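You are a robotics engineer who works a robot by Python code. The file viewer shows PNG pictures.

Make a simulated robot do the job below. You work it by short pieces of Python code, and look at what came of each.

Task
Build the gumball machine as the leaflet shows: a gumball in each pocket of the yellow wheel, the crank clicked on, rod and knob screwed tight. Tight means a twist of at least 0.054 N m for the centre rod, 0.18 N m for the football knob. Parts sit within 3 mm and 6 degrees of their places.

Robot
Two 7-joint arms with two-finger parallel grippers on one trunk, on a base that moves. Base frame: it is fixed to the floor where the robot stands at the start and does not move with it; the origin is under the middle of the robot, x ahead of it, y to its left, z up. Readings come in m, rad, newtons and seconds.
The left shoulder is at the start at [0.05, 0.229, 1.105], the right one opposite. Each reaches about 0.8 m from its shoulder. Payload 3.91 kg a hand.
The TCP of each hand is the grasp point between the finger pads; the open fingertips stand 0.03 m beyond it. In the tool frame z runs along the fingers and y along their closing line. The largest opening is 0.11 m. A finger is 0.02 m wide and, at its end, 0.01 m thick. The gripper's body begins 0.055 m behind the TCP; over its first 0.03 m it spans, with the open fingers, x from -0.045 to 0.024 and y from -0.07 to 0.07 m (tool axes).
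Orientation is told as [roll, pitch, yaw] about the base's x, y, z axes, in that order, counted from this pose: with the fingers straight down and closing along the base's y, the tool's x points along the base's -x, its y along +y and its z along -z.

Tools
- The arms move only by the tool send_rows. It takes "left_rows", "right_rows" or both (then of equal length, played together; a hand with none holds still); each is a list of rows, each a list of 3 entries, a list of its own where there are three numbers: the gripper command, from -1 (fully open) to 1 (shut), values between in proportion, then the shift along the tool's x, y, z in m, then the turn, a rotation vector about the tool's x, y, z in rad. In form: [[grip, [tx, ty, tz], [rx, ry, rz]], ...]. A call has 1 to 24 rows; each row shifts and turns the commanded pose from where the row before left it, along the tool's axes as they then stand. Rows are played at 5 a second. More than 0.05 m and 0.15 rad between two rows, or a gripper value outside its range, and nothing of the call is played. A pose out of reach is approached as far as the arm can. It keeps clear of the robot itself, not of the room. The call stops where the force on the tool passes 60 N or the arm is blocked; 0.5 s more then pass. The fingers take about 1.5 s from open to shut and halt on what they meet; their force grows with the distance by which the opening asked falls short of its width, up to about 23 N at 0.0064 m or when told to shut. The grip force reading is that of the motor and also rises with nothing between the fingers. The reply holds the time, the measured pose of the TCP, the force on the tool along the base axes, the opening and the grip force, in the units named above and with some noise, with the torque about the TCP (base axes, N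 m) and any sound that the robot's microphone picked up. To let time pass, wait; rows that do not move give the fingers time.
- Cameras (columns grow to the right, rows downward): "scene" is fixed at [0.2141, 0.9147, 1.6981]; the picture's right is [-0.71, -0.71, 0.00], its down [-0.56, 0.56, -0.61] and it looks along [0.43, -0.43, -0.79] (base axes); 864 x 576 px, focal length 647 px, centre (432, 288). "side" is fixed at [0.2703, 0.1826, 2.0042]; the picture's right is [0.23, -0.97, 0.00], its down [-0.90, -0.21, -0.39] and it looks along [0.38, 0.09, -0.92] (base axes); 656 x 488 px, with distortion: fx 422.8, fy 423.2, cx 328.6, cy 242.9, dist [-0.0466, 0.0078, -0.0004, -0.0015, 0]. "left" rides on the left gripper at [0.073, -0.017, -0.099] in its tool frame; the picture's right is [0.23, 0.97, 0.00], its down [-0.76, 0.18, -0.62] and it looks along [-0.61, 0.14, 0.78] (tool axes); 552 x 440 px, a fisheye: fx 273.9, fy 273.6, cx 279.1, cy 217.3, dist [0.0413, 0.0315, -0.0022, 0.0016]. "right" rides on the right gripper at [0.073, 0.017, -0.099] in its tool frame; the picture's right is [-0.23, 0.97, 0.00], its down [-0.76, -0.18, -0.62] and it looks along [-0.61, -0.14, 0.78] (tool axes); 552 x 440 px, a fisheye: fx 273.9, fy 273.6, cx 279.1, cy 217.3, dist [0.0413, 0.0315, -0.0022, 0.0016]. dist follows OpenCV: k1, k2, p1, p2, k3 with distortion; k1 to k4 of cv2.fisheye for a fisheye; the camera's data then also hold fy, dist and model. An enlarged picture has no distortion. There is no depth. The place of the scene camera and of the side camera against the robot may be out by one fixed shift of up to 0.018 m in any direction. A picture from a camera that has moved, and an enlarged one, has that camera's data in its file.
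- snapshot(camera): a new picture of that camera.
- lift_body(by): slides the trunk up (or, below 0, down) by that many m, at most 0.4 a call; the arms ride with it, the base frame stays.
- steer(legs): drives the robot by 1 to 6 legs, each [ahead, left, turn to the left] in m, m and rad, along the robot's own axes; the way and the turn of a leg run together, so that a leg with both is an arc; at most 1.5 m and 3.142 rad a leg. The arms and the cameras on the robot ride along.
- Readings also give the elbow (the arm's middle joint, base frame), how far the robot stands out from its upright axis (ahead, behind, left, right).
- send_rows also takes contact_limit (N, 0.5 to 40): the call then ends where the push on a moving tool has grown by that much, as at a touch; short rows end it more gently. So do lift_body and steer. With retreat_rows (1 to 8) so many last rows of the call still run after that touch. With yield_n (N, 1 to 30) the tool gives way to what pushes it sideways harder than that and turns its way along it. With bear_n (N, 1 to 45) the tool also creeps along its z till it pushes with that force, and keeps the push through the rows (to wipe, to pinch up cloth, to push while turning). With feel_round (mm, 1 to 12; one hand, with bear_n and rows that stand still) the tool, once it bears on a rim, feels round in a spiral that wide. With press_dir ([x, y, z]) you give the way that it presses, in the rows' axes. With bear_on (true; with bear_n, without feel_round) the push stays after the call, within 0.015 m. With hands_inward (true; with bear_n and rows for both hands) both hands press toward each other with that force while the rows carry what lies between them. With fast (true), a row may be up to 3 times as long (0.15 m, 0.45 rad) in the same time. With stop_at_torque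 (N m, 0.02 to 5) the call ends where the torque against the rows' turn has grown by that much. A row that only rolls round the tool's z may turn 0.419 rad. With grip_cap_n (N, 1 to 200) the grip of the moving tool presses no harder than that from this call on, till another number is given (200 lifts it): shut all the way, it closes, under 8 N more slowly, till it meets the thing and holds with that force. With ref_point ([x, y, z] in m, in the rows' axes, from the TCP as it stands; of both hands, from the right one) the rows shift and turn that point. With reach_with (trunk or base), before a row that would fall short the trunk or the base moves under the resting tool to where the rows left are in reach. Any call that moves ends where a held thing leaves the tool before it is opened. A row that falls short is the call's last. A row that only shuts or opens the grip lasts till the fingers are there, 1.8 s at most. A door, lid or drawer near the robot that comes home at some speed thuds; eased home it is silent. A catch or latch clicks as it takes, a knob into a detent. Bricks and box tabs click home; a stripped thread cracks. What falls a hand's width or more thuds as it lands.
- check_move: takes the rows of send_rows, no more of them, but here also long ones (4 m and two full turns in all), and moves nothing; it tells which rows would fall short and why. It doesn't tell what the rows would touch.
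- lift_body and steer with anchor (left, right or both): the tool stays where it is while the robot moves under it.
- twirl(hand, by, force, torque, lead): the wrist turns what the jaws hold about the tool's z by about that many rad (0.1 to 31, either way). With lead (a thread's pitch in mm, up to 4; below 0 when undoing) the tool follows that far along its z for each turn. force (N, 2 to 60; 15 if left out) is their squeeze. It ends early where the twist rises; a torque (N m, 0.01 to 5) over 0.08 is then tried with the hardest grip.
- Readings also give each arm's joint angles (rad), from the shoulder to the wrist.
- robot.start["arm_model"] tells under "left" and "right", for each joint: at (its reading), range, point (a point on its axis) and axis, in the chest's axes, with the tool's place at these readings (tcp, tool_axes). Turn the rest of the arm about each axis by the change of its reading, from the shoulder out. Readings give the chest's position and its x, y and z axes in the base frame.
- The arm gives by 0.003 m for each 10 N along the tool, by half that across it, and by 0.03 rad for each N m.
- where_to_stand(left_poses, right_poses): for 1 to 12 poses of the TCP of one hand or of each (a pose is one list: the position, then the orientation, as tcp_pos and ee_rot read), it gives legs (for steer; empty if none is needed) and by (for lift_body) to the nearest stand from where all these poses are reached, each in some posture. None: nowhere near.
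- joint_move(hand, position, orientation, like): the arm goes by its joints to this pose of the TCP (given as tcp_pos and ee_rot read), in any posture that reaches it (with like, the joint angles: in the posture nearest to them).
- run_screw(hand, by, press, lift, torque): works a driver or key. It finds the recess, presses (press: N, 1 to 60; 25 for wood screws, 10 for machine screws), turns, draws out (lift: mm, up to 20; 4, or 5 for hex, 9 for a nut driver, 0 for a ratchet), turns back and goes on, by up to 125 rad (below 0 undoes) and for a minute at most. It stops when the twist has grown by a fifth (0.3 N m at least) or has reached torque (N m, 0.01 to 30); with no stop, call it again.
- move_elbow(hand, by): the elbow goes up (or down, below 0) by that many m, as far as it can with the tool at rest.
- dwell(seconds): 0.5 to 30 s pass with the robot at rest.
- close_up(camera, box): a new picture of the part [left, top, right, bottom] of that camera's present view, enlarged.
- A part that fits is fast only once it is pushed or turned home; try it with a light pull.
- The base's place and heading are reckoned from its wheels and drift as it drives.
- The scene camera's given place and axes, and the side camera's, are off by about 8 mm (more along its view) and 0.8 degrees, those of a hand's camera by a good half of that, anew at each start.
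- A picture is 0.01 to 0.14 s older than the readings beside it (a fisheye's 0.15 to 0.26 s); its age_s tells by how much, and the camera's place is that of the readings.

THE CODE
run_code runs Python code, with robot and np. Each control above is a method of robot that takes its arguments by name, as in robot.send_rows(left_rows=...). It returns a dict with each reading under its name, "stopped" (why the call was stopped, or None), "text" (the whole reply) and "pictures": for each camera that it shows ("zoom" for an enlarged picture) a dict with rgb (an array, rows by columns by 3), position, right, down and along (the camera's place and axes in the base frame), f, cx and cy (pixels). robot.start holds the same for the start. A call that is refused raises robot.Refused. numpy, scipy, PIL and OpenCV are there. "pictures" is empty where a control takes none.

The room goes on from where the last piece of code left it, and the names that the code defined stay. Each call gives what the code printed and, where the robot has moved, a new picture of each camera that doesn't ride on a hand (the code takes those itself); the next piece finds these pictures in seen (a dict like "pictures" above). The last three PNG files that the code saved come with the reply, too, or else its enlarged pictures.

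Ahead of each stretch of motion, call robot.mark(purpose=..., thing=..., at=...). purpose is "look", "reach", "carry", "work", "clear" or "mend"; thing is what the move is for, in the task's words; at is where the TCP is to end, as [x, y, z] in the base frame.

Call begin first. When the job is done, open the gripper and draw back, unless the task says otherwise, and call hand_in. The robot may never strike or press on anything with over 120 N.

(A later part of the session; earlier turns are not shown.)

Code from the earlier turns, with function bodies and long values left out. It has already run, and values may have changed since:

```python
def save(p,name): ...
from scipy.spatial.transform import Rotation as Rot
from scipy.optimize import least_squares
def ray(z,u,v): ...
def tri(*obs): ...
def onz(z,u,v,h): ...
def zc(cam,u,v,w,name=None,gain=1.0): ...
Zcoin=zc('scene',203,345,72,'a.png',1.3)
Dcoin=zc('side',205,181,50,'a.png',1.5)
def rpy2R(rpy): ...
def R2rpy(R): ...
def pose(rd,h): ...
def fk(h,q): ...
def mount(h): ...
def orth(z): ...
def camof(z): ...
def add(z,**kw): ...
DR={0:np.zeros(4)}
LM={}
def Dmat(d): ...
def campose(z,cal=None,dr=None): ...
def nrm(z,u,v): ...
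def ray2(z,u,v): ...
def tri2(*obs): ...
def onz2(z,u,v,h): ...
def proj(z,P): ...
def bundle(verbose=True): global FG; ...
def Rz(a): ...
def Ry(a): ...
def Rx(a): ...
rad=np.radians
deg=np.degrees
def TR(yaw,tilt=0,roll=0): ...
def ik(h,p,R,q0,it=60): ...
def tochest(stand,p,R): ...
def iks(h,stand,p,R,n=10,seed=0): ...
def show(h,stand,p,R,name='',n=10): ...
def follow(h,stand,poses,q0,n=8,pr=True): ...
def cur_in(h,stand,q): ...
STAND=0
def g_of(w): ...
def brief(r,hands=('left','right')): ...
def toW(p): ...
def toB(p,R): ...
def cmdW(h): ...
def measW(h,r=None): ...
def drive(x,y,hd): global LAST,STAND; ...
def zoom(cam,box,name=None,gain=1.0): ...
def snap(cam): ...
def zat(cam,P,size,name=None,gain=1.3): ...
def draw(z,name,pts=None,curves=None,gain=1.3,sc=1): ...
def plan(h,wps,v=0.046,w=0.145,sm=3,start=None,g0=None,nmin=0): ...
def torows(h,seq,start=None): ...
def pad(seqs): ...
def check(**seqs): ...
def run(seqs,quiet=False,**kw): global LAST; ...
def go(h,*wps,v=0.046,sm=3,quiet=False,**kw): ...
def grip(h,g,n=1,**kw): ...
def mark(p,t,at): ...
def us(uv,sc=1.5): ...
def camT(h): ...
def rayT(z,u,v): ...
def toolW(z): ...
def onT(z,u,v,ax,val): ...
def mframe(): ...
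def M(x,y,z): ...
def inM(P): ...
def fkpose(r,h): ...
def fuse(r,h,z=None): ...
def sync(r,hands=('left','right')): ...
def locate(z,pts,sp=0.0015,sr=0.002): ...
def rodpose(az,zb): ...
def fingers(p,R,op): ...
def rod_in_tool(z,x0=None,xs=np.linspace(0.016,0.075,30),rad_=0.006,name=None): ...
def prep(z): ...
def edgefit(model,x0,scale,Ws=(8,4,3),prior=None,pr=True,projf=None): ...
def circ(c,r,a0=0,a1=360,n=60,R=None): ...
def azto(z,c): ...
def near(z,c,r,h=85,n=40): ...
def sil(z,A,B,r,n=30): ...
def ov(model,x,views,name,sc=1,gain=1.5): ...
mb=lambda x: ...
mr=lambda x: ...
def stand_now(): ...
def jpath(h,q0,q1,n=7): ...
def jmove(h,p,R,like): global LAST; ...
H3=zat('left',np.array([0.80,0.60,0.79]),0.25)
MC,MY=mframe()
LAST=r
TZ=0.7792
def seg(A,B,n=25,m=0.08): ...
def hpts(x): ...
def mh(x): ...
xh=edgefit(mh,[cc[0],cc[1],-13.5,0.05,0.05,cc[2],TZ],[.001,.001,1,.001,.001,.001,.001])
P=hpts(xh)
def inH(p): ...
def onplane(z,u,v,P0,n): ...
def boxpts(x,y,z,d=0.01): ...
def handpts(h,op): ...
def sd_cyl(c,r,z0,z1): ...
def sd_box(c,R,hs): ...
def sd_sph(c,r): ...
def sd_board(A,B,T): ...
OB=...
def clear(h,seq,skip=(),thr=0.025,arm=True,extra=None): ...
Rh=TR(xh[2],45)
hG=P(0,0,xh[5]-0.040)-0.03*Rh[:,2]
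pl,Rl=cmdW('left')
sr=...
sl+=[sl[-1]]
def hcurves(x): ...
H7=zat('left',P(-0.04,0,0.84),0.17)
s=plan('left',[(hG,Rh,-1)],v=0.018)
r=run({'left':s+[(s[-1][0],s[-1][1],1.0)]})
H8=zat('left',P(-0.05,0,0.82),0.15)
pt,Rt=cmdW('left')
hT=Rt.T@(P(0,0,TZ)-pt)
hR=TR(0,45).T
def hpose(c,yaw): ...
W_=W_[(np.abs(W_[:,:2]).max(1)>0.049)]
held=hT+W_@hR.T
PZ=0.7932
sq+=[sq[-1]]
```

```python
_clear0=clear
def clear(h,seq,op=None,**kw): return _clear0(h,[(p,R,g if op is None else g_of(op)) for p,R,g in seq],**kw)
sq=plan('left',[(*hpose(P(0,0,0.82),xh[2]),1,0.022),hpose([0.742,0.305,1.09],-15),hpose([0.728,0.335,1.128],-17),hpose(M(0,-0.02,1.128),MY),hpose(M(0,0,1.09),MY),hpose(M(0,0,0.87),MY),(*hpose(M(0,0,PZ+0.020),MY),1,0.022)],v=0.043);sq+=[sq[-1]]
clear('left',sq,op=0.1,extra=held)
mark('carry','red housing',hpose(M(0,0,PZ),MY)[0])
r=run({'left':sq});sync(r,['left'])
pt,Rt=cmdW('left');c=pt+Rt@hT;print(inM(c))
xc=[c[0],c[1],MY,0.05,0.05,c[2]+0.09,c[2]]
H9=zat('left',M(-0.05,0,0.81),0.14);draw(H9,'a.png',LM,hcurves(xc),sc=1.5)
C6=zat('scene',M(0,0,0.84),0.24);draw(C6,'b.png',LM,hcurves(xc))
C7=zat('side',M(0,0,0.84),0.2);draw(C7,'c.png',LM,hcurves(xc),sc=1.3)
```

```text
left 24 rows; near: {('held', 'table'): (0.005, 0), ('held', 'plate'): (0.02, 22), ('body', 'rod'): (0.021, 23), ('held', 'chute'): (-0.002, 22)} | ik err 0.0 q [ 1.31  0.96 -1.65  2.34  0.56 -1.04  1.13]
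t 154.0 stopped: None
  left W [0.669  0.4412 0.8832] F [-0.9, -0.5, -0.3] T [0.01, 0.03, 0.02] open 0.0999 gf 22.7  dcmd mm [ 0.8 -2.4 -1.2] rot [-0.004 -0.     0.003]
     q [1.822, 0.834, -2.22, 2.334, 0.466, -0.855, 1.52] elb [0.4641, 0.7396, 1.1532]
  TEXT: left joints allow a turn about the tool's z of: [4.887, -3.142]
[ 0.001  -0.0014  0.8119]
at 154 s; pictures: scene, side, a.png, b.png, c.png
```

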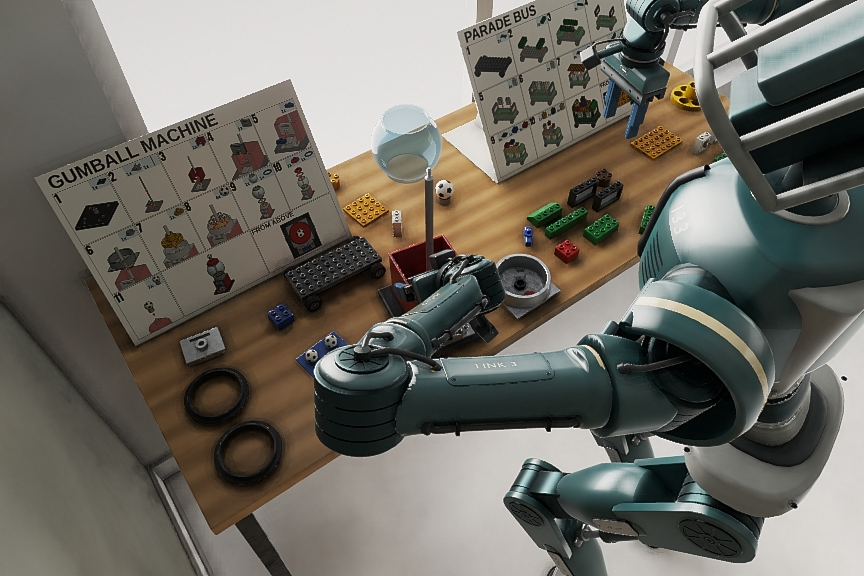

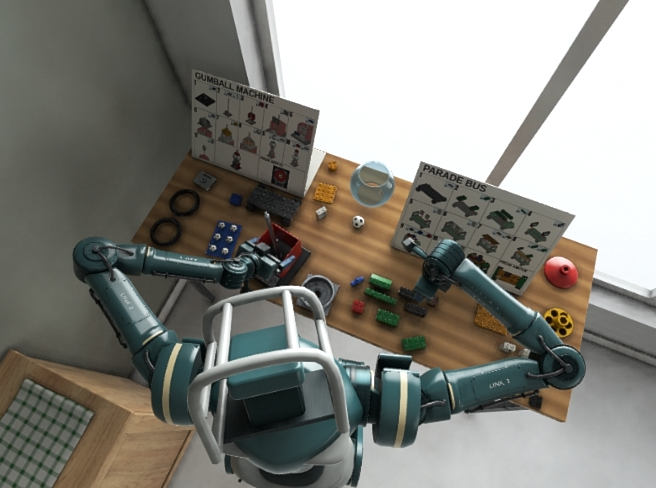

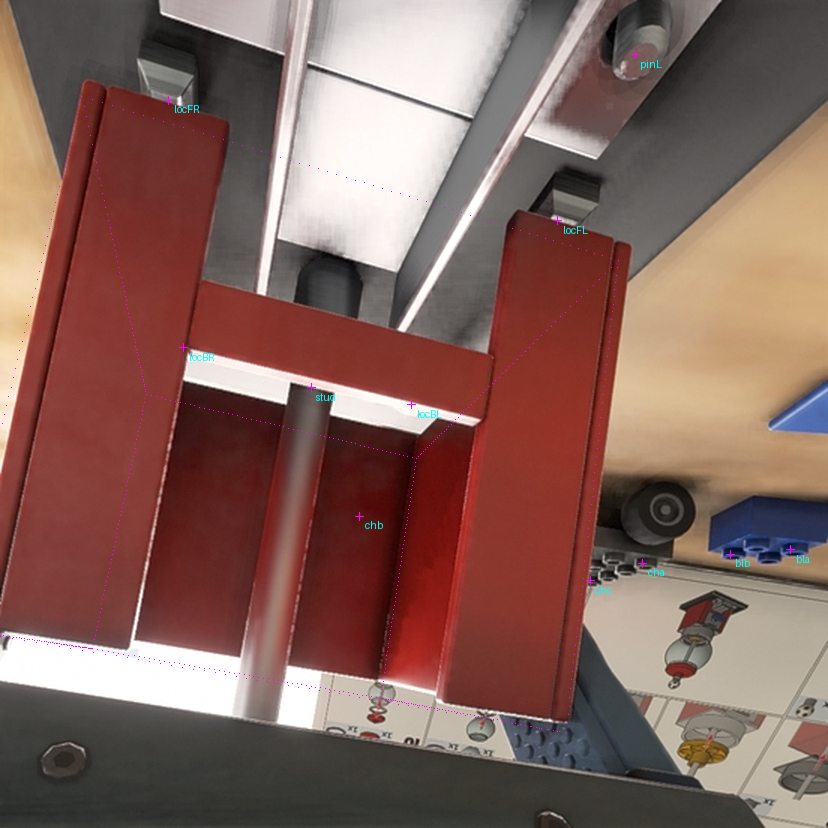

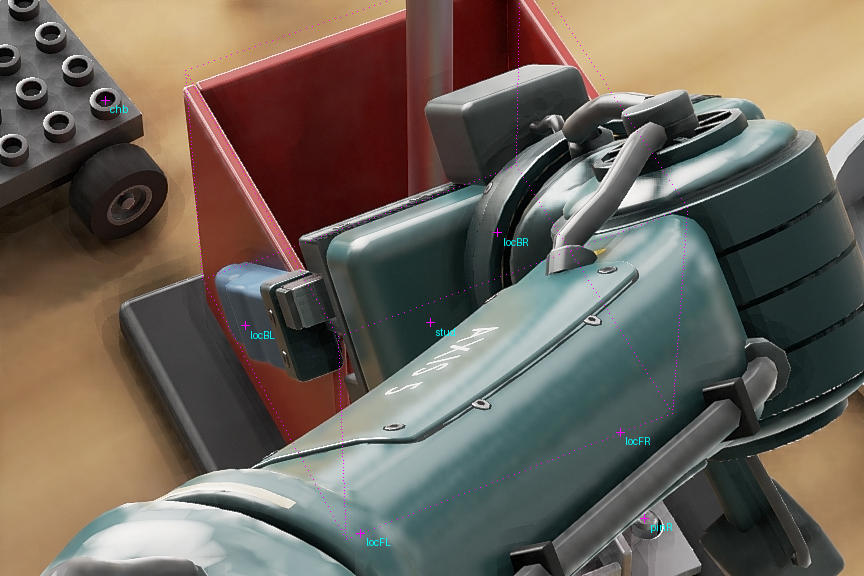

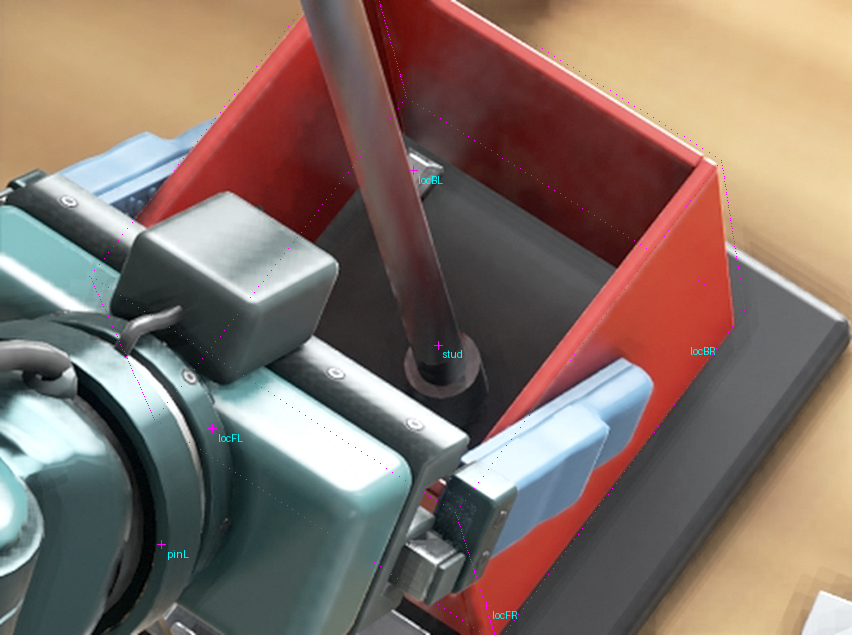

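```python
def HP(x):
    R=Rz(rad(MY))@Rot.from_rotvec(x[3:6]).as_matrix();return (lambda u,v,w:x[:3]+R@np.array([u,v,w])),R
A_=0.0497;Hh=0.0895
kp=[(H9,us((84,80)),(-A_,-A_,0)),(H9,us((632,245)),(-A_,A_,0)),(H9,us((570,718)),(-A_,A_,Hh)),(H9,us((229,122)),(-A_,-0.026,0)),(H9,us((130,648)),(-A_,-0.026,Hh)),(H9,us((201,280)),(-A_,-0.026,0.028)),(H9,us((493,356)),(-A_,0.026,0.028)),
    (C6,(185,88),(A_,A_,Hh)),(C7,us((717,164),1.3),(A_,-A_,Hh)),(C7,us((734,325),1.3),(A_,-A_,0))]
s=least_squares(lambda x:np.concatenate([proj(z,HP(x)[0](*q))[0]-uv for z,uv,q in kp]),np.r_[c,0,0,0],x_scale=[.001]*3+[.02]*3);print(s.x,np.round(s.fun,1));xp=s.x
print('centre',inM(xp[:3]),'rot deg',deg(xp[3:]))
Pp,Rhh=HP(xp);pt,Rt=cmdW('left');hT=Rt.T@(xp[:3]-pt);hR=Rt.T@Rhh
pe,Re=hpose(M(0,0,PZ+0.012),MY);print(pe-pt,deg(Rot.from_matrix(Re@Rt.T).as_rotvec()))
clear('left',plan('left',[(pe-[0,0,0.012],Re)],v=0.01),op=0.1)
```

```text
[ 0.6847  0.4366  0.8089 -0.0094  0.0384 -0.0004] [ 0.4 -1.3 -1.1 -1.2 -0.2  1.7  0.4 -0.   0.1  0.5 -0.6 -1.1 -0.1 -0.9 -2.9 -2.3 -0.3 -0.2  0.5 -0. ]
centre [-0.0019 -0.0008  0.8089] rot deg [-0.5358  2.2019 -0.0254]
[-0.0008  0.0004 -0.0044] [-0.263  -2.2508  0.0254]
left 4 rows; near: {('body', 'rod'): (0.021, 0)} | ik err 0.0 q [ 1.45  0.94 -1.9   2.33  0.39 -0.95  1.32]
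at 154 s; pictures: none, as the robot has not moved
```

```python
r=go('left',(pe,Re,1,0.003),(pe-[0,0,0.017],Re,1,0.003),sm=1,contact_limit=7)
pt,Rt=cmdW('left');c=pt+Rt@hT;print(inM(c))
xc=[MC[0],MC[1],MY,0.05,0.05,PZ+0.09,PZ]
H9=zat('left',M(-0.05,0,0.81),0.14);draw(H9,'a.png',LM,hcurves(xc),sc=1.5)
C6=zat('scene',M(0,0,0.84),0.24);draw(C6,'b.png',None,hcurves(xc))
C7=zat('side',M(0,0,0.84),0.2);draw(C7,'c.png',None,hcurves(xc),sc=1.3)
```

```text
t 156.5 stopped: stopped in row 8 (left hand): the force on the tool changed by as much as was asked; the commanded pose now lies on the row's line, as far along as the tool got
  left W [0.668  0.4433 0.8675] F [-0.2, -0.6, 0.5] T [0.01, 0.09, -0.05] open 0.0999 gf 22.5  dcmd mm [0.2 0.7 5.8] rot [-0.006 -0.006 -0.002]
     q [1.679, 0.871, -2.155, 2.325, 0.33, -0.887, 1.517] elb [0.4604, 0.7486, 1.1229]
  TEXT: left joints allow a turn about the tool's z of: [4.887, -3.142] | stopped in row 8 (left hand): the force on the tool changed by as much as was asked; the commanded pose now lies on the row's line, as far along as the tool got
[0.0007 0.0003 0.7934]
at 156 s; pictures: scene, side, a.png, b.png, c.png
```

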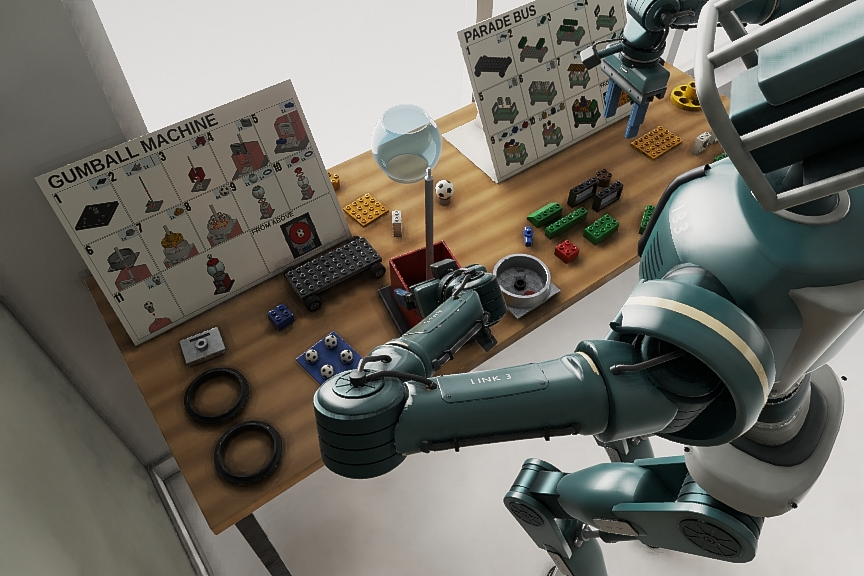

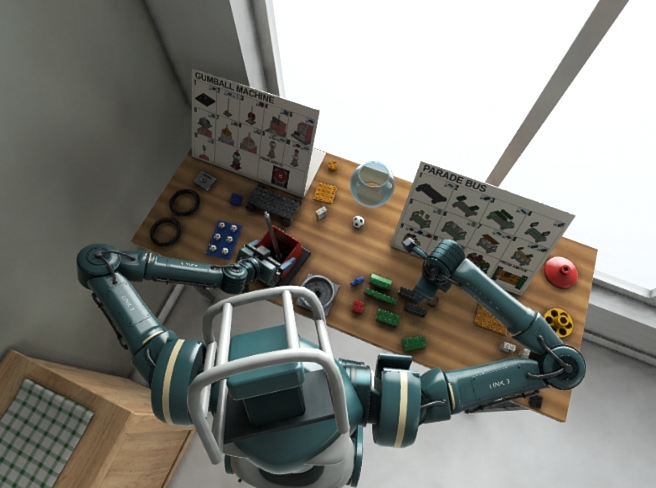

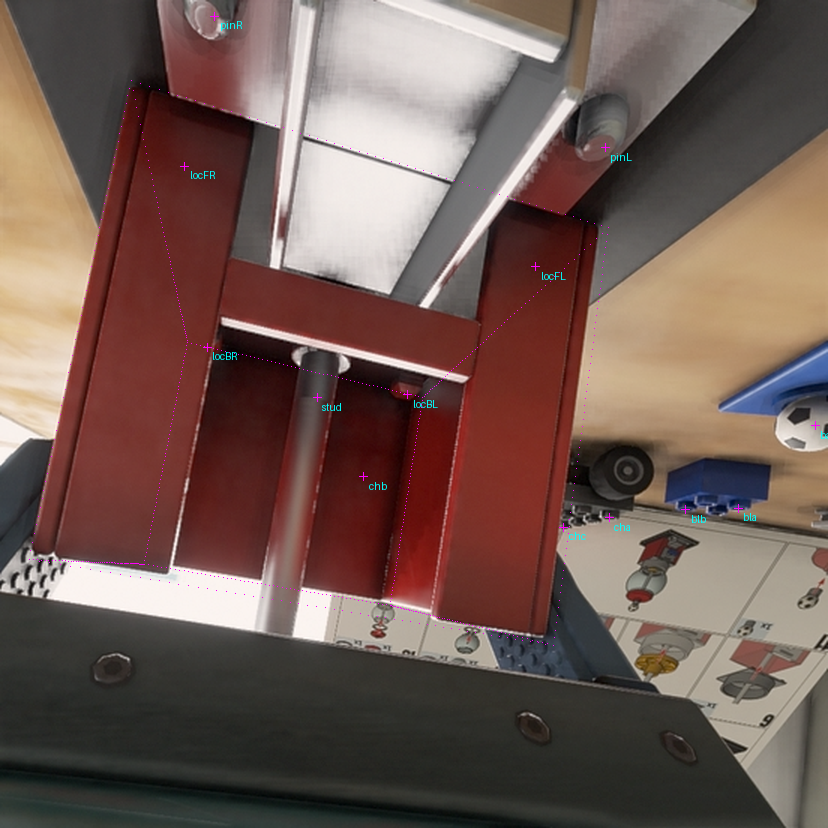

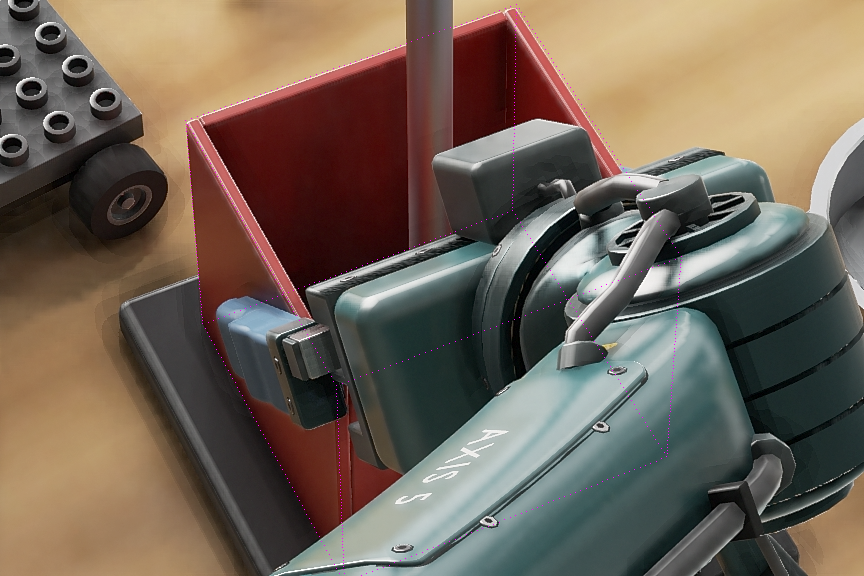

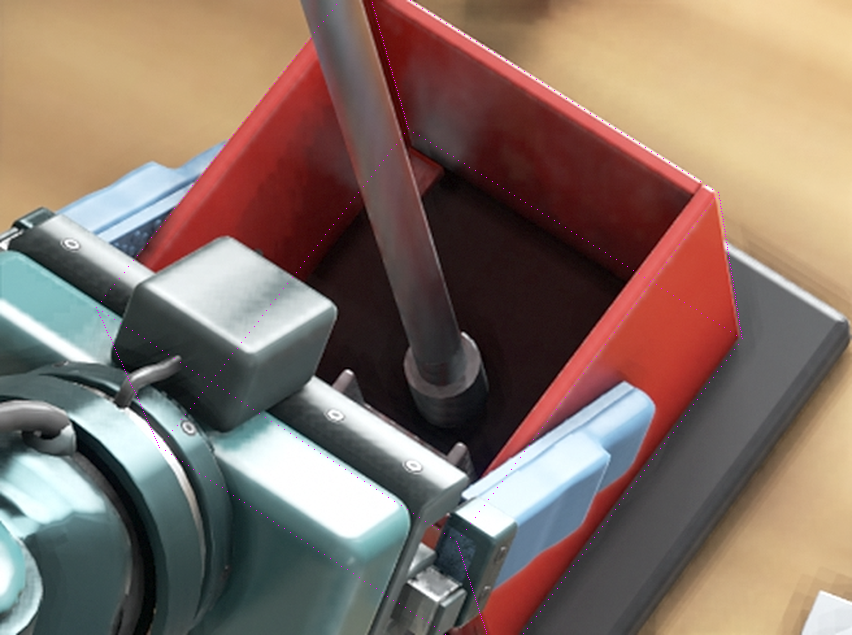

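```python
OB['housing']=sd_box(M(0,0,PZ+0.045),Rz(rad(MY)),np.array([0.05,0.05,0.045]))
cs=[tri2((Zcoin,152,241),(Dcoin,283,113)),tri2((Zcoin,607,71),(Dcoin,479,228)),tri2((Zcoin,703,333),(Dcoin,358,365)),tri2((Zcoin,238,513),(Dcoin,166,252))]
for c_ in cs: print(c_)
print('boss',tri2((Zcoin,410,266),(Dcoin,298,228),(H3,*us((661,777)))))
def CP(x): Q=Rz(rad(x[2]));return lambda u,v,z:np.array([x[0],x[1],0])+Q@np.array([u,v,0])+[0,0,z]
def mc(x):
    P=CP(x);up,dn,b,zf,zb,rb=x[3:9];o=[]
    for z in(Zcoin,Dcoin): o+=[(z,circ(P(0,0,zb),rb,0,350,50)),(z,seg(P(up,b,zf),P(up,-b,zf))),(z,seg(P(up,b,zf),P(-dn,b,zf)))]
    o+=[(Zcoin,seg(P(up,-b,zf),P(-dn,-b,zf))),(Zcoin,seg(P(-dn,b,zf),P(-dn,-b,zf))),(Dcoin,seg(P(-dn,b,zf),P(-dn,-b,zf)))]
    return o
bc=tri2((Zcoin,410,266),(Dcoin,298,228))[0];d=cs[0][0]-cs[1][0]+cs[3][0]-cs[2][0]
xk=edgefit(mc,[bc[0],bc[1],deg(np.arctan2(d[1],d[0]))-90,0.03,0.02,0.031,np.mean([c_[0][2] for c_ in cs]),bc[2],0.009],[.001,.001,1]+[.001]*6,Ws=(14,6,4))
ov(mc,xk,[Zcoin,Dcoin],'a.png')
Pk=CP(xk);nk=Rz(rad(xk[2]))[:,0]
def inK(p): return Rz(-rad(xk[2]))@(p-[xk[0],xk[1],0])
for n,uv in {'front flange low R':(700,347),'groove R top':(659,363),'groove R bot':(668,387),'back flange top R':(703,373),'back flange bot R':(704,385),'groove L top':(295,507),'groove L bot':(300,528),'back bot L':(275,548),'front low L':(243,523)}.items(): print(n,inK(onplane(Zcoin,*uv,Pk(-xk[4],0,0.79),nk)))
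Zc2=zc('scene',216,354,30,'b.png',1.6)
```

```text
(array([0.9299, 0.7793, 0.7905]), [0.0001, 0.0001])
(array([0.9095, 0.7189, 0.7897]), [0.0002, 0.0002])
(array([0.8632, 0.7348, 0.7905]), [0.0003, 0.0003])
(array([0.8844, 0.7948, 0.7892]), [0.0, 0.0])
boss (array([0.8948, 0.7583, 0.7976]), [0.0006, 0.0019, 0.0016])
fit [  0.8929   0.7586 -18.7674   0.0288   0.0203   0.0321   0.7901   0.8011   0.009 ] med 0.25 n 275
front flange low R [-0.0203 -0.031   0.7871]
groove R top [-0.0203 -0.0253  0.7871]
groove R bot [-0.0203 -0.025   0.7813]
back flange top R [-0.0203 -0.03    0.7813]
back flange bot R [-0.0203 -0.0294  0.7787]
groove L top [-0.0203  0.0248  0.7866]
groove L bot [-0.0203  0.0255  0.7817]
back bot L [-0.0203  0.0296  0.7796]
front low L [-0.0203  0.0315  0.7874]
at 156 s; pictures: a.png, b.png
```

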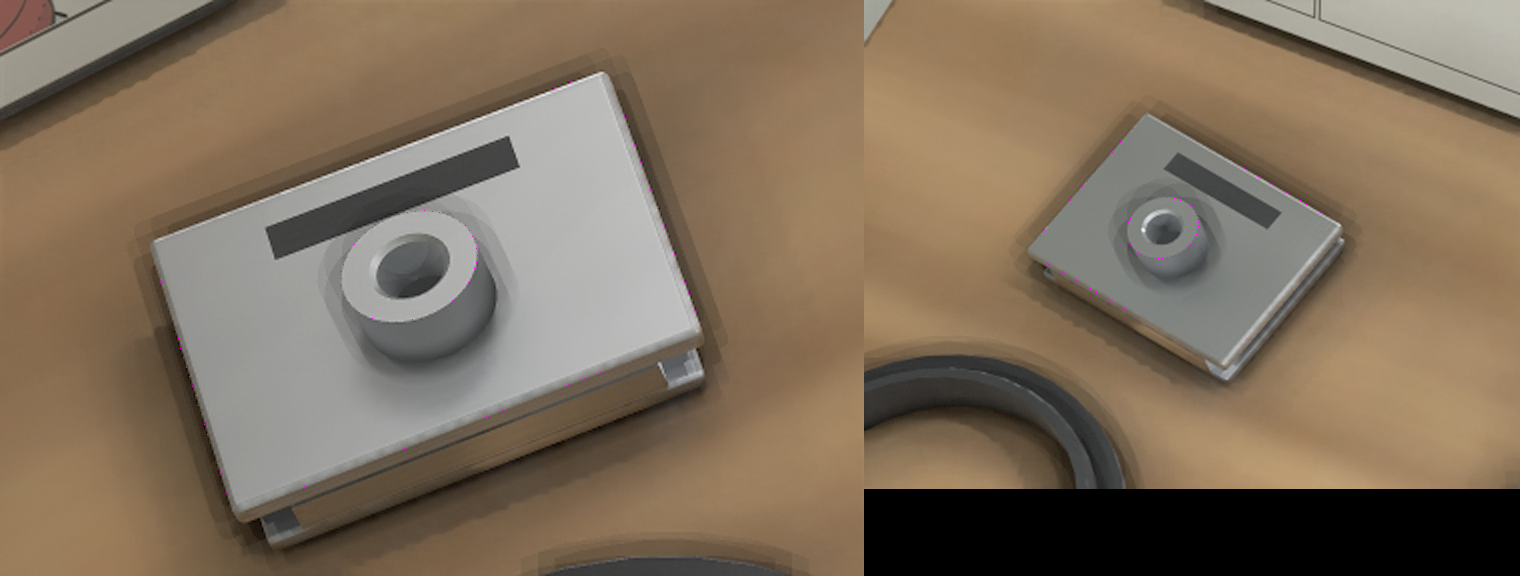

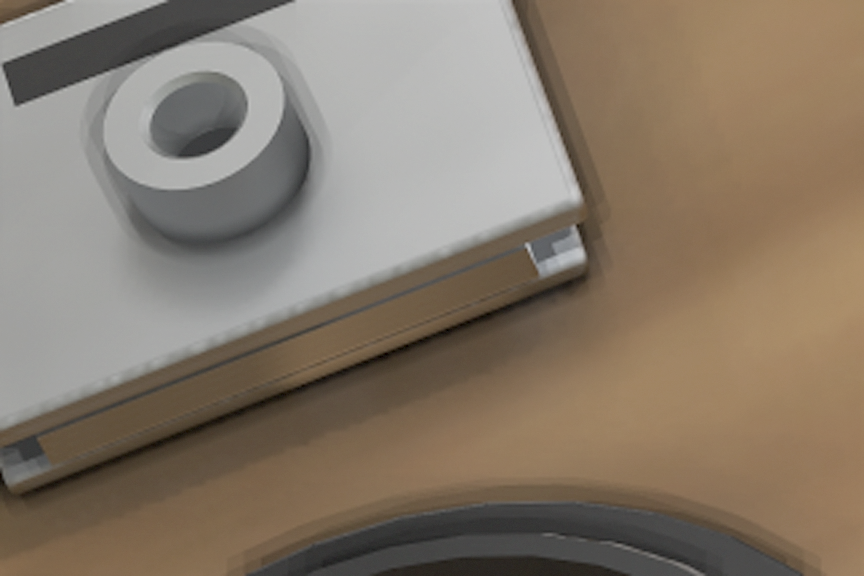

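```python
pt,Rt=cmdW('left')
mark('clear','red housing',pt-0.09*Rt[:,2])
r=grip('left',-1,quiet=True)
stB=(0.30,0.35,-8.0,1.105);st=stand_now()
def via(stB,p,R):
    "world pose now that will become (p,R) once the base stands at stB"
    st=stand_now();Q=Rz(rad(st[2]-stB[2]));return Q@(np.array(p)-[stB[0],stB[1],0])+[st[0],st[1],0],Q@R
kG=np.array([xk[0],xk[1],0.7901+0.03]);Rk=TR(xk[2])
pv,Rv=via(stB,kG+[-0.012,-0.005,0.075],Rk);print(pv)
s=plan('left',[(pt-0.085*Rt[:,2],Rt,-1,0.03),([0.585,0.56,0.96],TR(-15,30),g_of(0.08)),(pv,Rv,g_of(0.034))])
clear('left',s)
mark('reach','coin plate',kG)
r=run({'left':s})
pb,_=toB([stB[0],stB[1],0],np.eye(3));r=drive(pb[0],pb[1],stB[2]-deg(DR[STAND][3]));brief(r);print(stand_now())
H10=zat('left',np.array([0.87,0.73,0.79]),0.19);draw(H10,'a.png',LM,[C for z,C in mc(xk) if z is Zcoin],sc=1.5)
H11=zat('right',np.array([0.62,0.10,0.79]),0.22);draw(H11,'b.png',LM,sc=1.5)
```

```text
[0.7109 0.815  0.8951]
left 14 rows; near: {('finger', 'housing'): (0.004, 0)} | ik err 0.051 q [ 1.57  1.06 -1.65  1.16  1.6  -1.5  -0.09]
t 158.2 stopped: None
  left W [0.6274 0.4596 0.9058] F [0.0, 0.8, -0.5] T [-0.03, 0.01, -0.02] open 0.11 gf 0.1  dcmd mm [ -85.7 -354.8   10.7] rot [-0.164 -0.812 -0.294]
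     q [1.803, 1.03, -2.168, 2.512, 0.442, -0.934, 1.422] elb [0.4141, 0.773, 1.136]
  TEXT: left hand out of reach, approached as far as the arm can: row 4 (row 4: joint 4 at its end (1 is at the shoulder); short by 0.026 m and 0.035 rad) | left joints allow a turn about the tool's z of: [4.712, -1.92]
t 161.7 stopped: None
  left W [0.6977 0.438  0.9076] F [-7.2, -0.7, 1.5] T [-0.26, -0.19, -0.13] open 0.11 gf 0.0  dcmd mm [ 0.1 -0.2 -0.1] rot [-0.001 -0.    -0.001]
     q [1.799, 1.038, -2.168, 2.52, 0.428, -0.925, 1.424] elb [0.5801, 0.7965, 1.1347]
  right W [0.5842 0.0133 1.    ] F [-0.8, -0.3, -0.7] T [0.01, -0.03, 0.0] open 0.0524 gf 0.1  dcmd mm [ 0.  -0.8 -0.7] rot [-0.     0.002 -0.   ]
     q [2.007, 1.323, -1.731, 2.26, -1.325, 1.705, -0.138] elb [0.3611, -0.1909, 1.1471]
(np.float64(0.29773332002326536), np.float64(0.35091588357330344), np.float64(-7.618837272208969), np.float64(1.10962420199446))
at 162 s; pictures: scene, side, a.png, b.png
```

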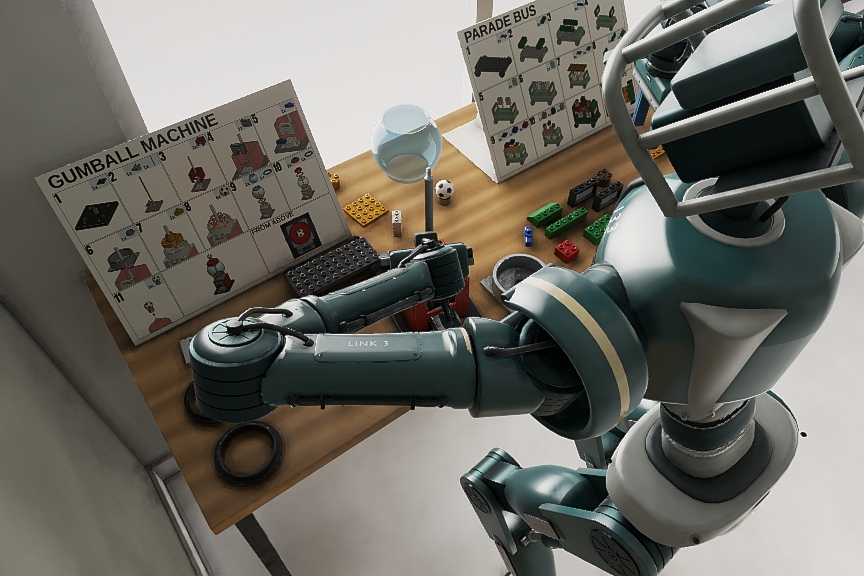

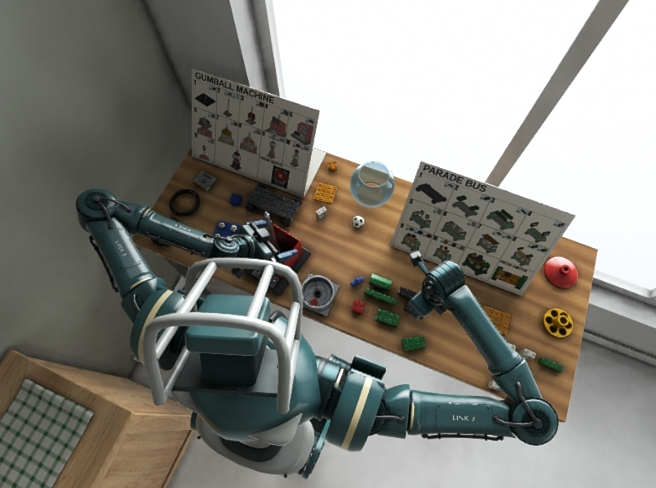

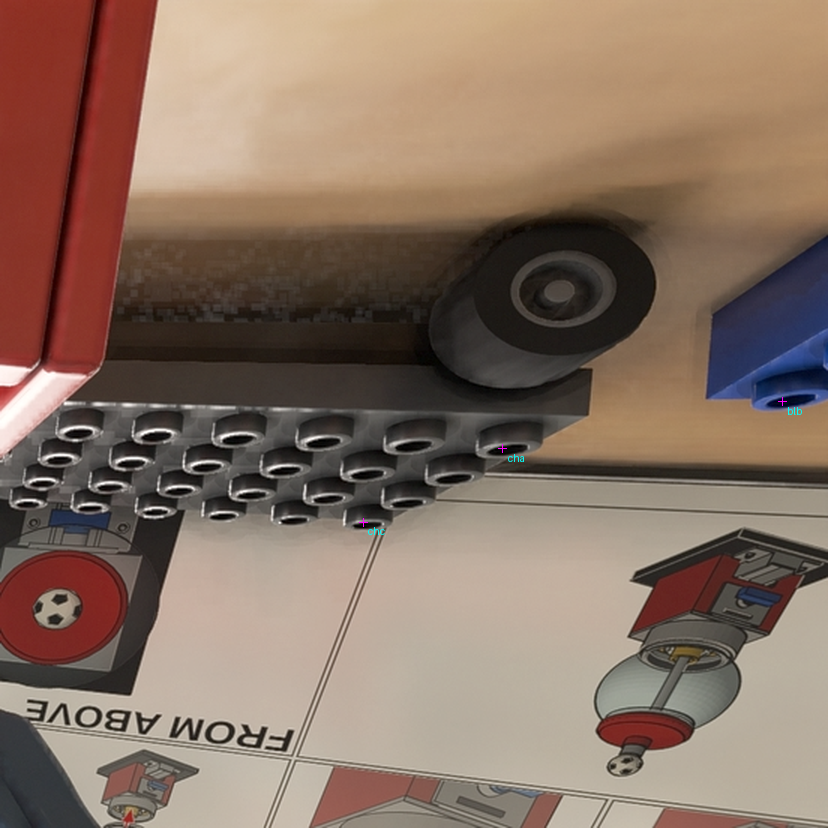

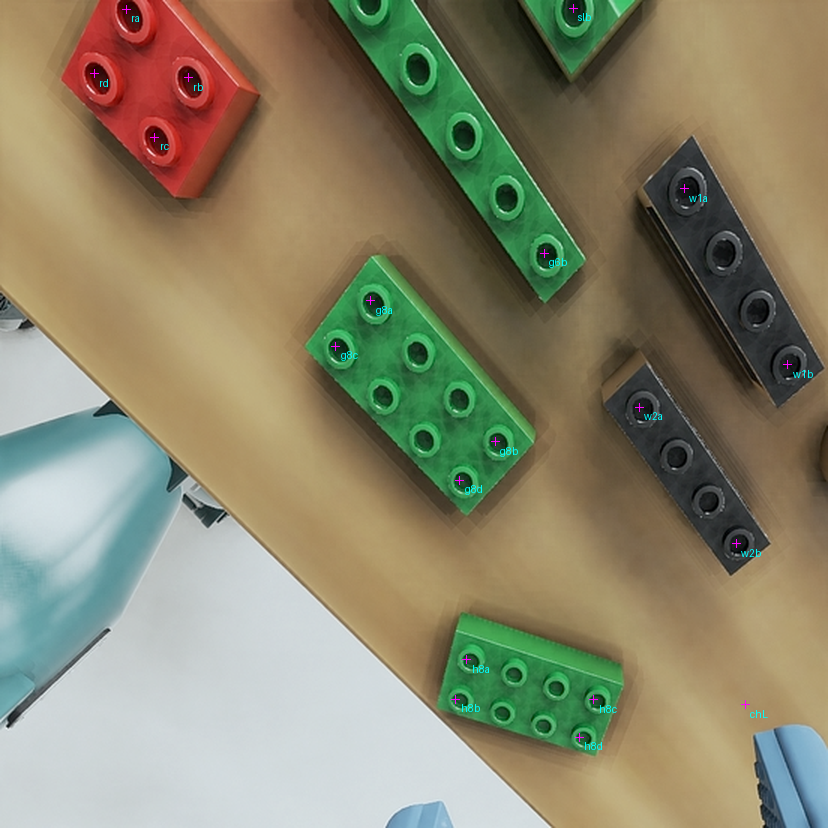

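```python
def pcurves(): return [seg(M(0.068,0.068,0.791),M(0.068,-0.068,0.791),80,0),seg(M(0.068,-0.068,0.791),M(-0.09,-0.068,0.791),80,0)]
rodl=[np.linspace(M(0,0,0.81),M(0,0,1.098),150)]
C7=zat('side',M(0,0,0.92),0.28);draw(C7,'a.png',None,hcurves(xc)+pcurves()+rodl,sc=1.5)
C6=zat('scene',M(0,0,0.95),0.42);draw(C6,'b.png',None,hcurves(xc)+rodl)
H12=snap('left');draw(H12,'c.png',LM,hcurves(xc)+rodl,sc=1.6)
print(r['text'])
```

```text
time_s: 161.7
left_tcp_pos: [0.6959, 0.4303, 0.9075]
left_ee_rot: [-0.004, -0.832, -0.642]
left_wrist_force: [-7.2, -0.7, 1.5]
left_wrist_torque: [-0.26, -0.19, -0.13]
left_opening: 0.11
left_grip_force: 0.0
left_joint angles: [1.799, 1.038, -2.168, 2.52, 0.428, -0.925, 1.424]
left_elbow: [0.5801, 0.7965, 1.1347]
right_tcp_pos: [0.5797, 0.0063, 0.9999]
right_ee_rot: [0.002, -0.001, -2.198]
right_wrist_force: [-0.8, -0.3, -0.7]
right_wrist_torque: [0.01, -0.03, 0.0]
right_opening: 0.0524
right_grip_force: 0.1
right_joint angles: [2.007, 1.323, -1.731, 2.26, -1.325, 1.705, -0.138]
right_elbow: [0.3611, -0.1909, 1.1471]
trunk travel left (down, up): [-0.328, 0.175]
robot x, y, heading: [0.297, 0.3468, -0.141]
stands out: [0.44, 0.295, 0.554, 0.588]
chest position: [0.2954, 0.3457, 1.1095]
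chest axes: [[0.9903, -0.1388, 0.001], [0.1388, 0.9903, 0.0003], [-0.001, -0.0002, 1.0]]
at 162 s; pictures: a.png, b.png, c.png
```

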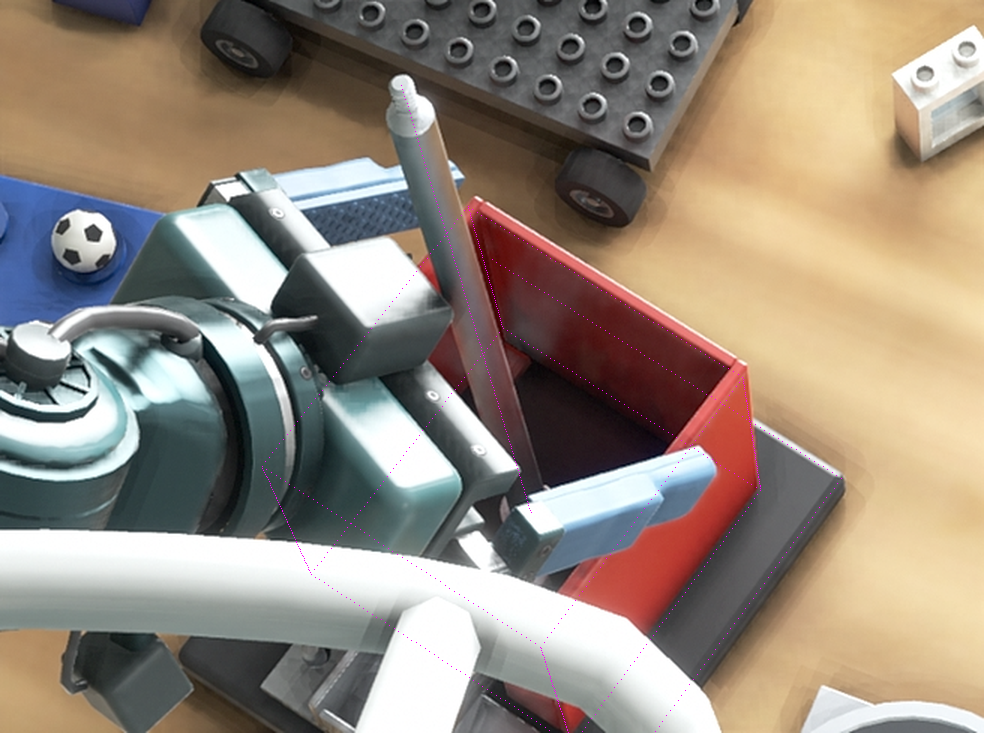

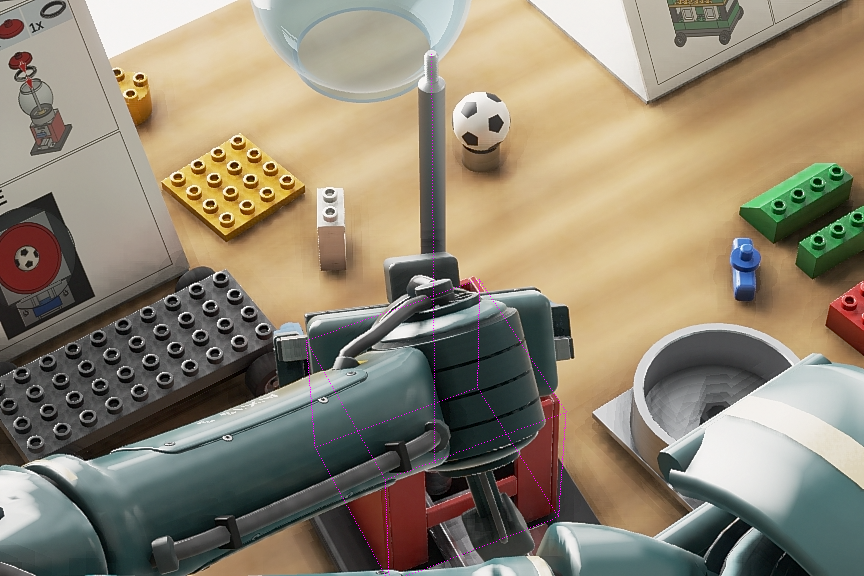

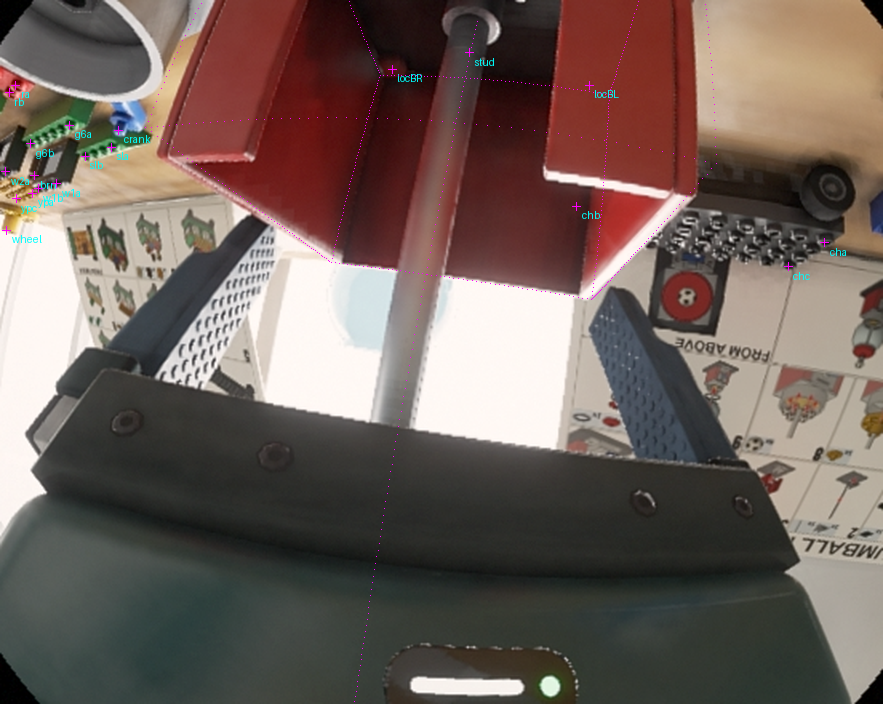

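```python
_run0=run
class Short(Exception): pass
def run(seqs,quiet=False,**kw):
    global LAST
    seqs,n=pad(seqs);k=int(np.ceil(n/24));m=int(np.ceil(n/k))
    for i in range(0,n,m):
        r=_run0({h:s[i:i+m] for h,s in seqs.items()},quiet=quiet or i+m<n,**kw)
        if 'out of reach' in r['text'] or 'short by' in r['text']:
            brief(r,list(seqs));sync(r,list(seqs));raise Short(r['text'].split('\n')[-3:])
        if r['stopped']:
            if not any(k_ in kw for k_ in('contact_limit','stop_at_torque','bear_n')): raise Short(r['stopped'])
            break
    return r
def ok(**seqs):
    r=check(**seqs)
    if 'every row is in reach' not in r['text']: raise Short(r['text'])
add(H11,g8a=us((373,304)),g8c=us((339,349)),g8b=us((498,443)),g8d=us((462,483)),rb=us((192,82)),rc=us((159,143)),rd=us((98,78)),g6b=us((546,256)),w1a=us((687,191)),w2b=us((738,545)),h8a=us((470,661)),h8d=us((584,738)))
add(H10,cha=us((508,449)),chc=us((367,523)),blb=us((788,402)))
bundle();sync(LAST)
pt,Rt=cmdW('left');st=stand_now();sh=Rz(rad(st[2]))@[0.05,0.229,0]+[st[0],st[1],st[3]];wr=pt-0.19*Rt[:,2]
az0=deg(np.arctan2(Rt[1,2],Rt[0,2]));th0=deg(np.arccos(-Rt[2,2]));print(sh,wr,np.linalg.norm(wr-sh),az0,th0)
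qq=np.array(LAST['left_joint angles']);qq[3]=2.50;c_=fk('left',qq)[3];dmin=np.linalg.norm(c_[5]-c_[1]);print(dmin)
dh=(wr-sh)[:2]/np.linalg.norm((wr-sh)[:2]);tipz=(pt+0.03*Rt[:,2])[2];wps=[]
for s_ in np.linspace(0,1,9)[1:]:
    th=th0*(1-s_);R=TR(az0+10*s_**2,th);wz=tipz+0.035*s_**0.8+0.22*np.cos(rad(th));d=np.sqrt((dmin+0.002)**2-(wz-sh[2])**2)
    w_=np.r_[sh[:2]+dh*d,wz];wps.append((w_+0.19*R[:,2],R,-1))
    p_=wps[-1][0];D=handpts('left',0.11);print(round(th),np.round(p_,3),{k:(round(OB['rod'](p_+v@R.T).min(),3),round(OB['housing'](p_+v@R.T).min(),3)) for k,v in D.items() if k in('finger','body')})
print('now',{k:(round(OB['rod'](pt+v@Rt.T).min(),3),round(OB['housing'](pt+v@Rt.T).min(),3)) for k,v in D.items()})
s1=plan('left',wps,w=0.08,sm=2);check(left=s1)
```

```text
scene [0.0036 0.0073 0.0135 0.0118 0.0043 0.0097] sd [0.0022 0.0024 0.0019 0.0021 0.0018 0.0016]
side [-0.0001 -0.0006  0.0049 -0.0008 -0.0014 -0.0008] sd [0.0037 0.0055 0.0014 0.0044 0.0029 0.0018]
left [ 0.0019  0.0007  0.0067 -0.0094 -0.0073 -0.0028] sd [0.0003 0.0006 0.0009 0.0019 0.0017 0.0012]
right [-0.0034 -0.0052 -0.0035  0.0048  0.0084  0.0079] sd [0.0003 0.0006 0.0008 0.0021 0.0015 0.0013]
FG [0.0096 0.0555 0.0293] DR {0: array([0., 0., 0., 0.]), 1: array([0.0016, 0.0077, 0.0001, 0.0062]), 2: array([0.0026, 0.0081, 0.    , 0.003 ])}
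rms 0.8355848123830165
[('right', 'finger', [0.4, -2.5])]
stud [0.6866 0.4367 0.8241] sd [0.0012 0.0008 0.001 ]
[0.3789 0.5727 1.1095] [0.586  0.5228 1.0357] 0.2254982990695327 -36.841514356745265 47.62353344413504
0.23049065157040793
42 [0.701 0.444 0.916] {'finger': (np.float64(0.035), np.float64(0.004)), 'body': (np.float64(-0.006), np.float64(0.058))}
36 [0.692 0.453 0.923] {'finger': (np.float64(0.032), np.float64(0.01)), 'body': (np.float64(-0.003), np.float64(0.071))}
30 [0.681 0.464 0.929] {'finger': (np.float64(0.03), np.float64(0.015)), 'body': (np.float64(0.003), np.float64(0.082))}
24 [0.668 0.475 0.935] {'finger': (np.float64(0.031), np.float64(0.02)), 'body': (np.float64(0.012), np.float64(0.095))}
18 [0.654 0.487 0.94 ] {'finger': (np.float64(0.042), np.float64(0.027)), 'body': (np.float64(0.023), np.float64(0.108))}
12 [0.638 0.498 0.945] {'finger': (np.float64(0.058), np.float64(0.036)), 'body': (np.float64(0.035), np.float64(0.118))}
6 [0.62  0.509 0.949] {'finger': (np.float64(0.078), np.float64(0.049)), 'body': (np.float64(0.048), np.float64(0.124))}
0 [0.603 0.519 0.952] {'finger': (np.float64(0.096), np.float64(0.067)), 'body': (np.float64(0.061), np.float64(0.125))}
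now {'finger': (np.float64(0.041), np.float64(0.001)), 'body': (np.float64(-0.003), np.float64(0.044)), 'wrist': (np.float64(0.04), np.float64(0.077)), 'cam': (np.float64(0.099), np.float64(0.063))}
12 rows: every row is in reach
at 162 s; pictures: scene, side
```

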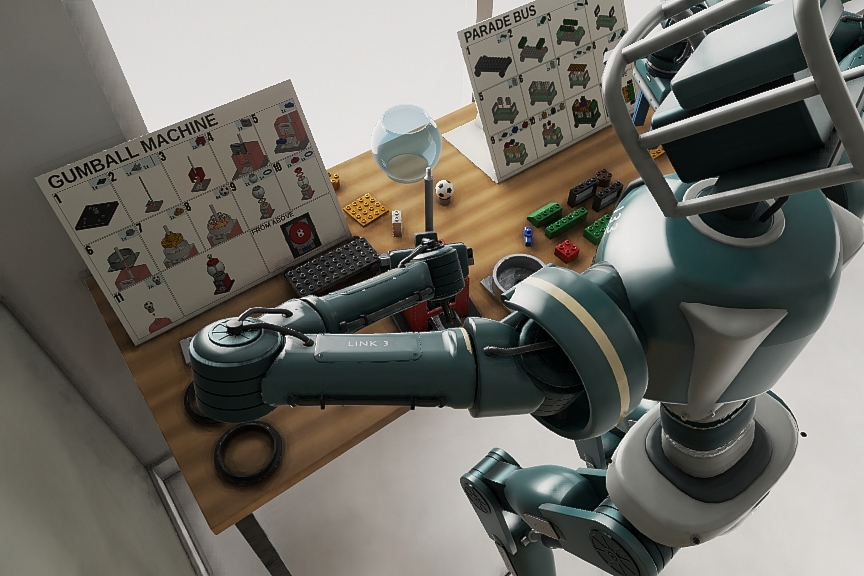

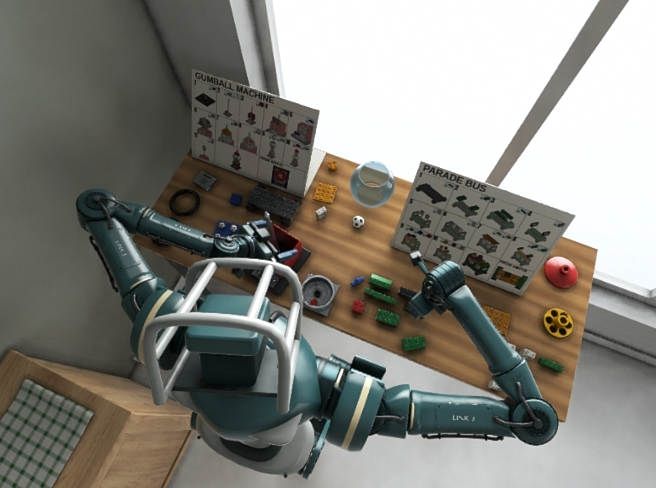

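```python
mark('mend','centre rod',pt+[-0.02,0.007,0])
c_=np.array(LAST['chest position'][:2])+0.022*np.array([-0.937,0.347]);hd=deg(np.arctan2(LAST['chest axes'][0][1],LAST['chest axes'][0][0]))
r=drive(c_[0],c_[1],hd);brief(r,['left']);print(stand_now())
pt,Rt=cmdW('left');st=stand_now();sh=Rz(rad(st[2]))@[0.05,0.229,0]+[st[0],st[1],st[3]];wr=pt-0.19*Rt[:,2]
az0=deg(np.arctan2(Rt[1,2],Rt[0,2]));th0=deg(np.arccos(-Rt[2,2]));dh=(wr-sh)[:2]/np.linalg.norm((wr-sh)[:2]);tipz=(pt+0.03*Rt[:,2])[2];wps=[]
for s_ in np.linspace(0,0.75,6)[1:]:
    th=th0*(1-s_);R=TR(az0+10*s_**2,th);wz=tipz+0.035*s_**0.7+0.22*np.cos(rad(th));d=np.sqrt(0.232**2-(wz-sh[2])**2)
    wps.append((np.r_[sh[:2]+dh*d,wz]+0.19*R[:,2],R,-1,0.014))
kG=np.array([xk[0],xk[1],0.7901+0.03])
wps+=[([0.655,0.60,0.945],TR(-25,3),g_of(0.08)),(kG+[-0.03,-0.01,0.08],Rk,g_of(0.04)),(kG+[0,0,0.035],Rk,g_of(0.034),0.025)]
s1=plan('left',wps);s1+=[s1[-1]];clear('left',s1);ok(left=s1)
```

```text
t 162.7 stopped: None
  left W [0.6771 0.4458 0.9081] F [-0.8, -0.6, 0.6] T [-0.07, 0.02, -0.04] open 0.11 gf 0.0  dcmd mm [-0.2 -0.5  0.5] rot [-0.    -0.    -0.001]
     q [1.796, 1.038, -2.166, 2.52, 0.424, -0.927, 1.426] elb [0.561, 0.804, 1.1343]
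(np.float64(0.278329832421441), np.float64(0.360958343809573), np.float64(-7.798647803596422), np.float64(1.107911676681753))
left 21 rows; near: {('finger', 'rod'): (0.008, 0), ('finger', 'housing'): (-0.001, 0), ('body', 'rod'): (0.014, 1)} | ik err 0.004 q [ 1.47  0.9  -1.62  0.9   1.6  -1.43 -0.19]
21 rows: every row is in reach
at 163 s; pictures: scene, side
```

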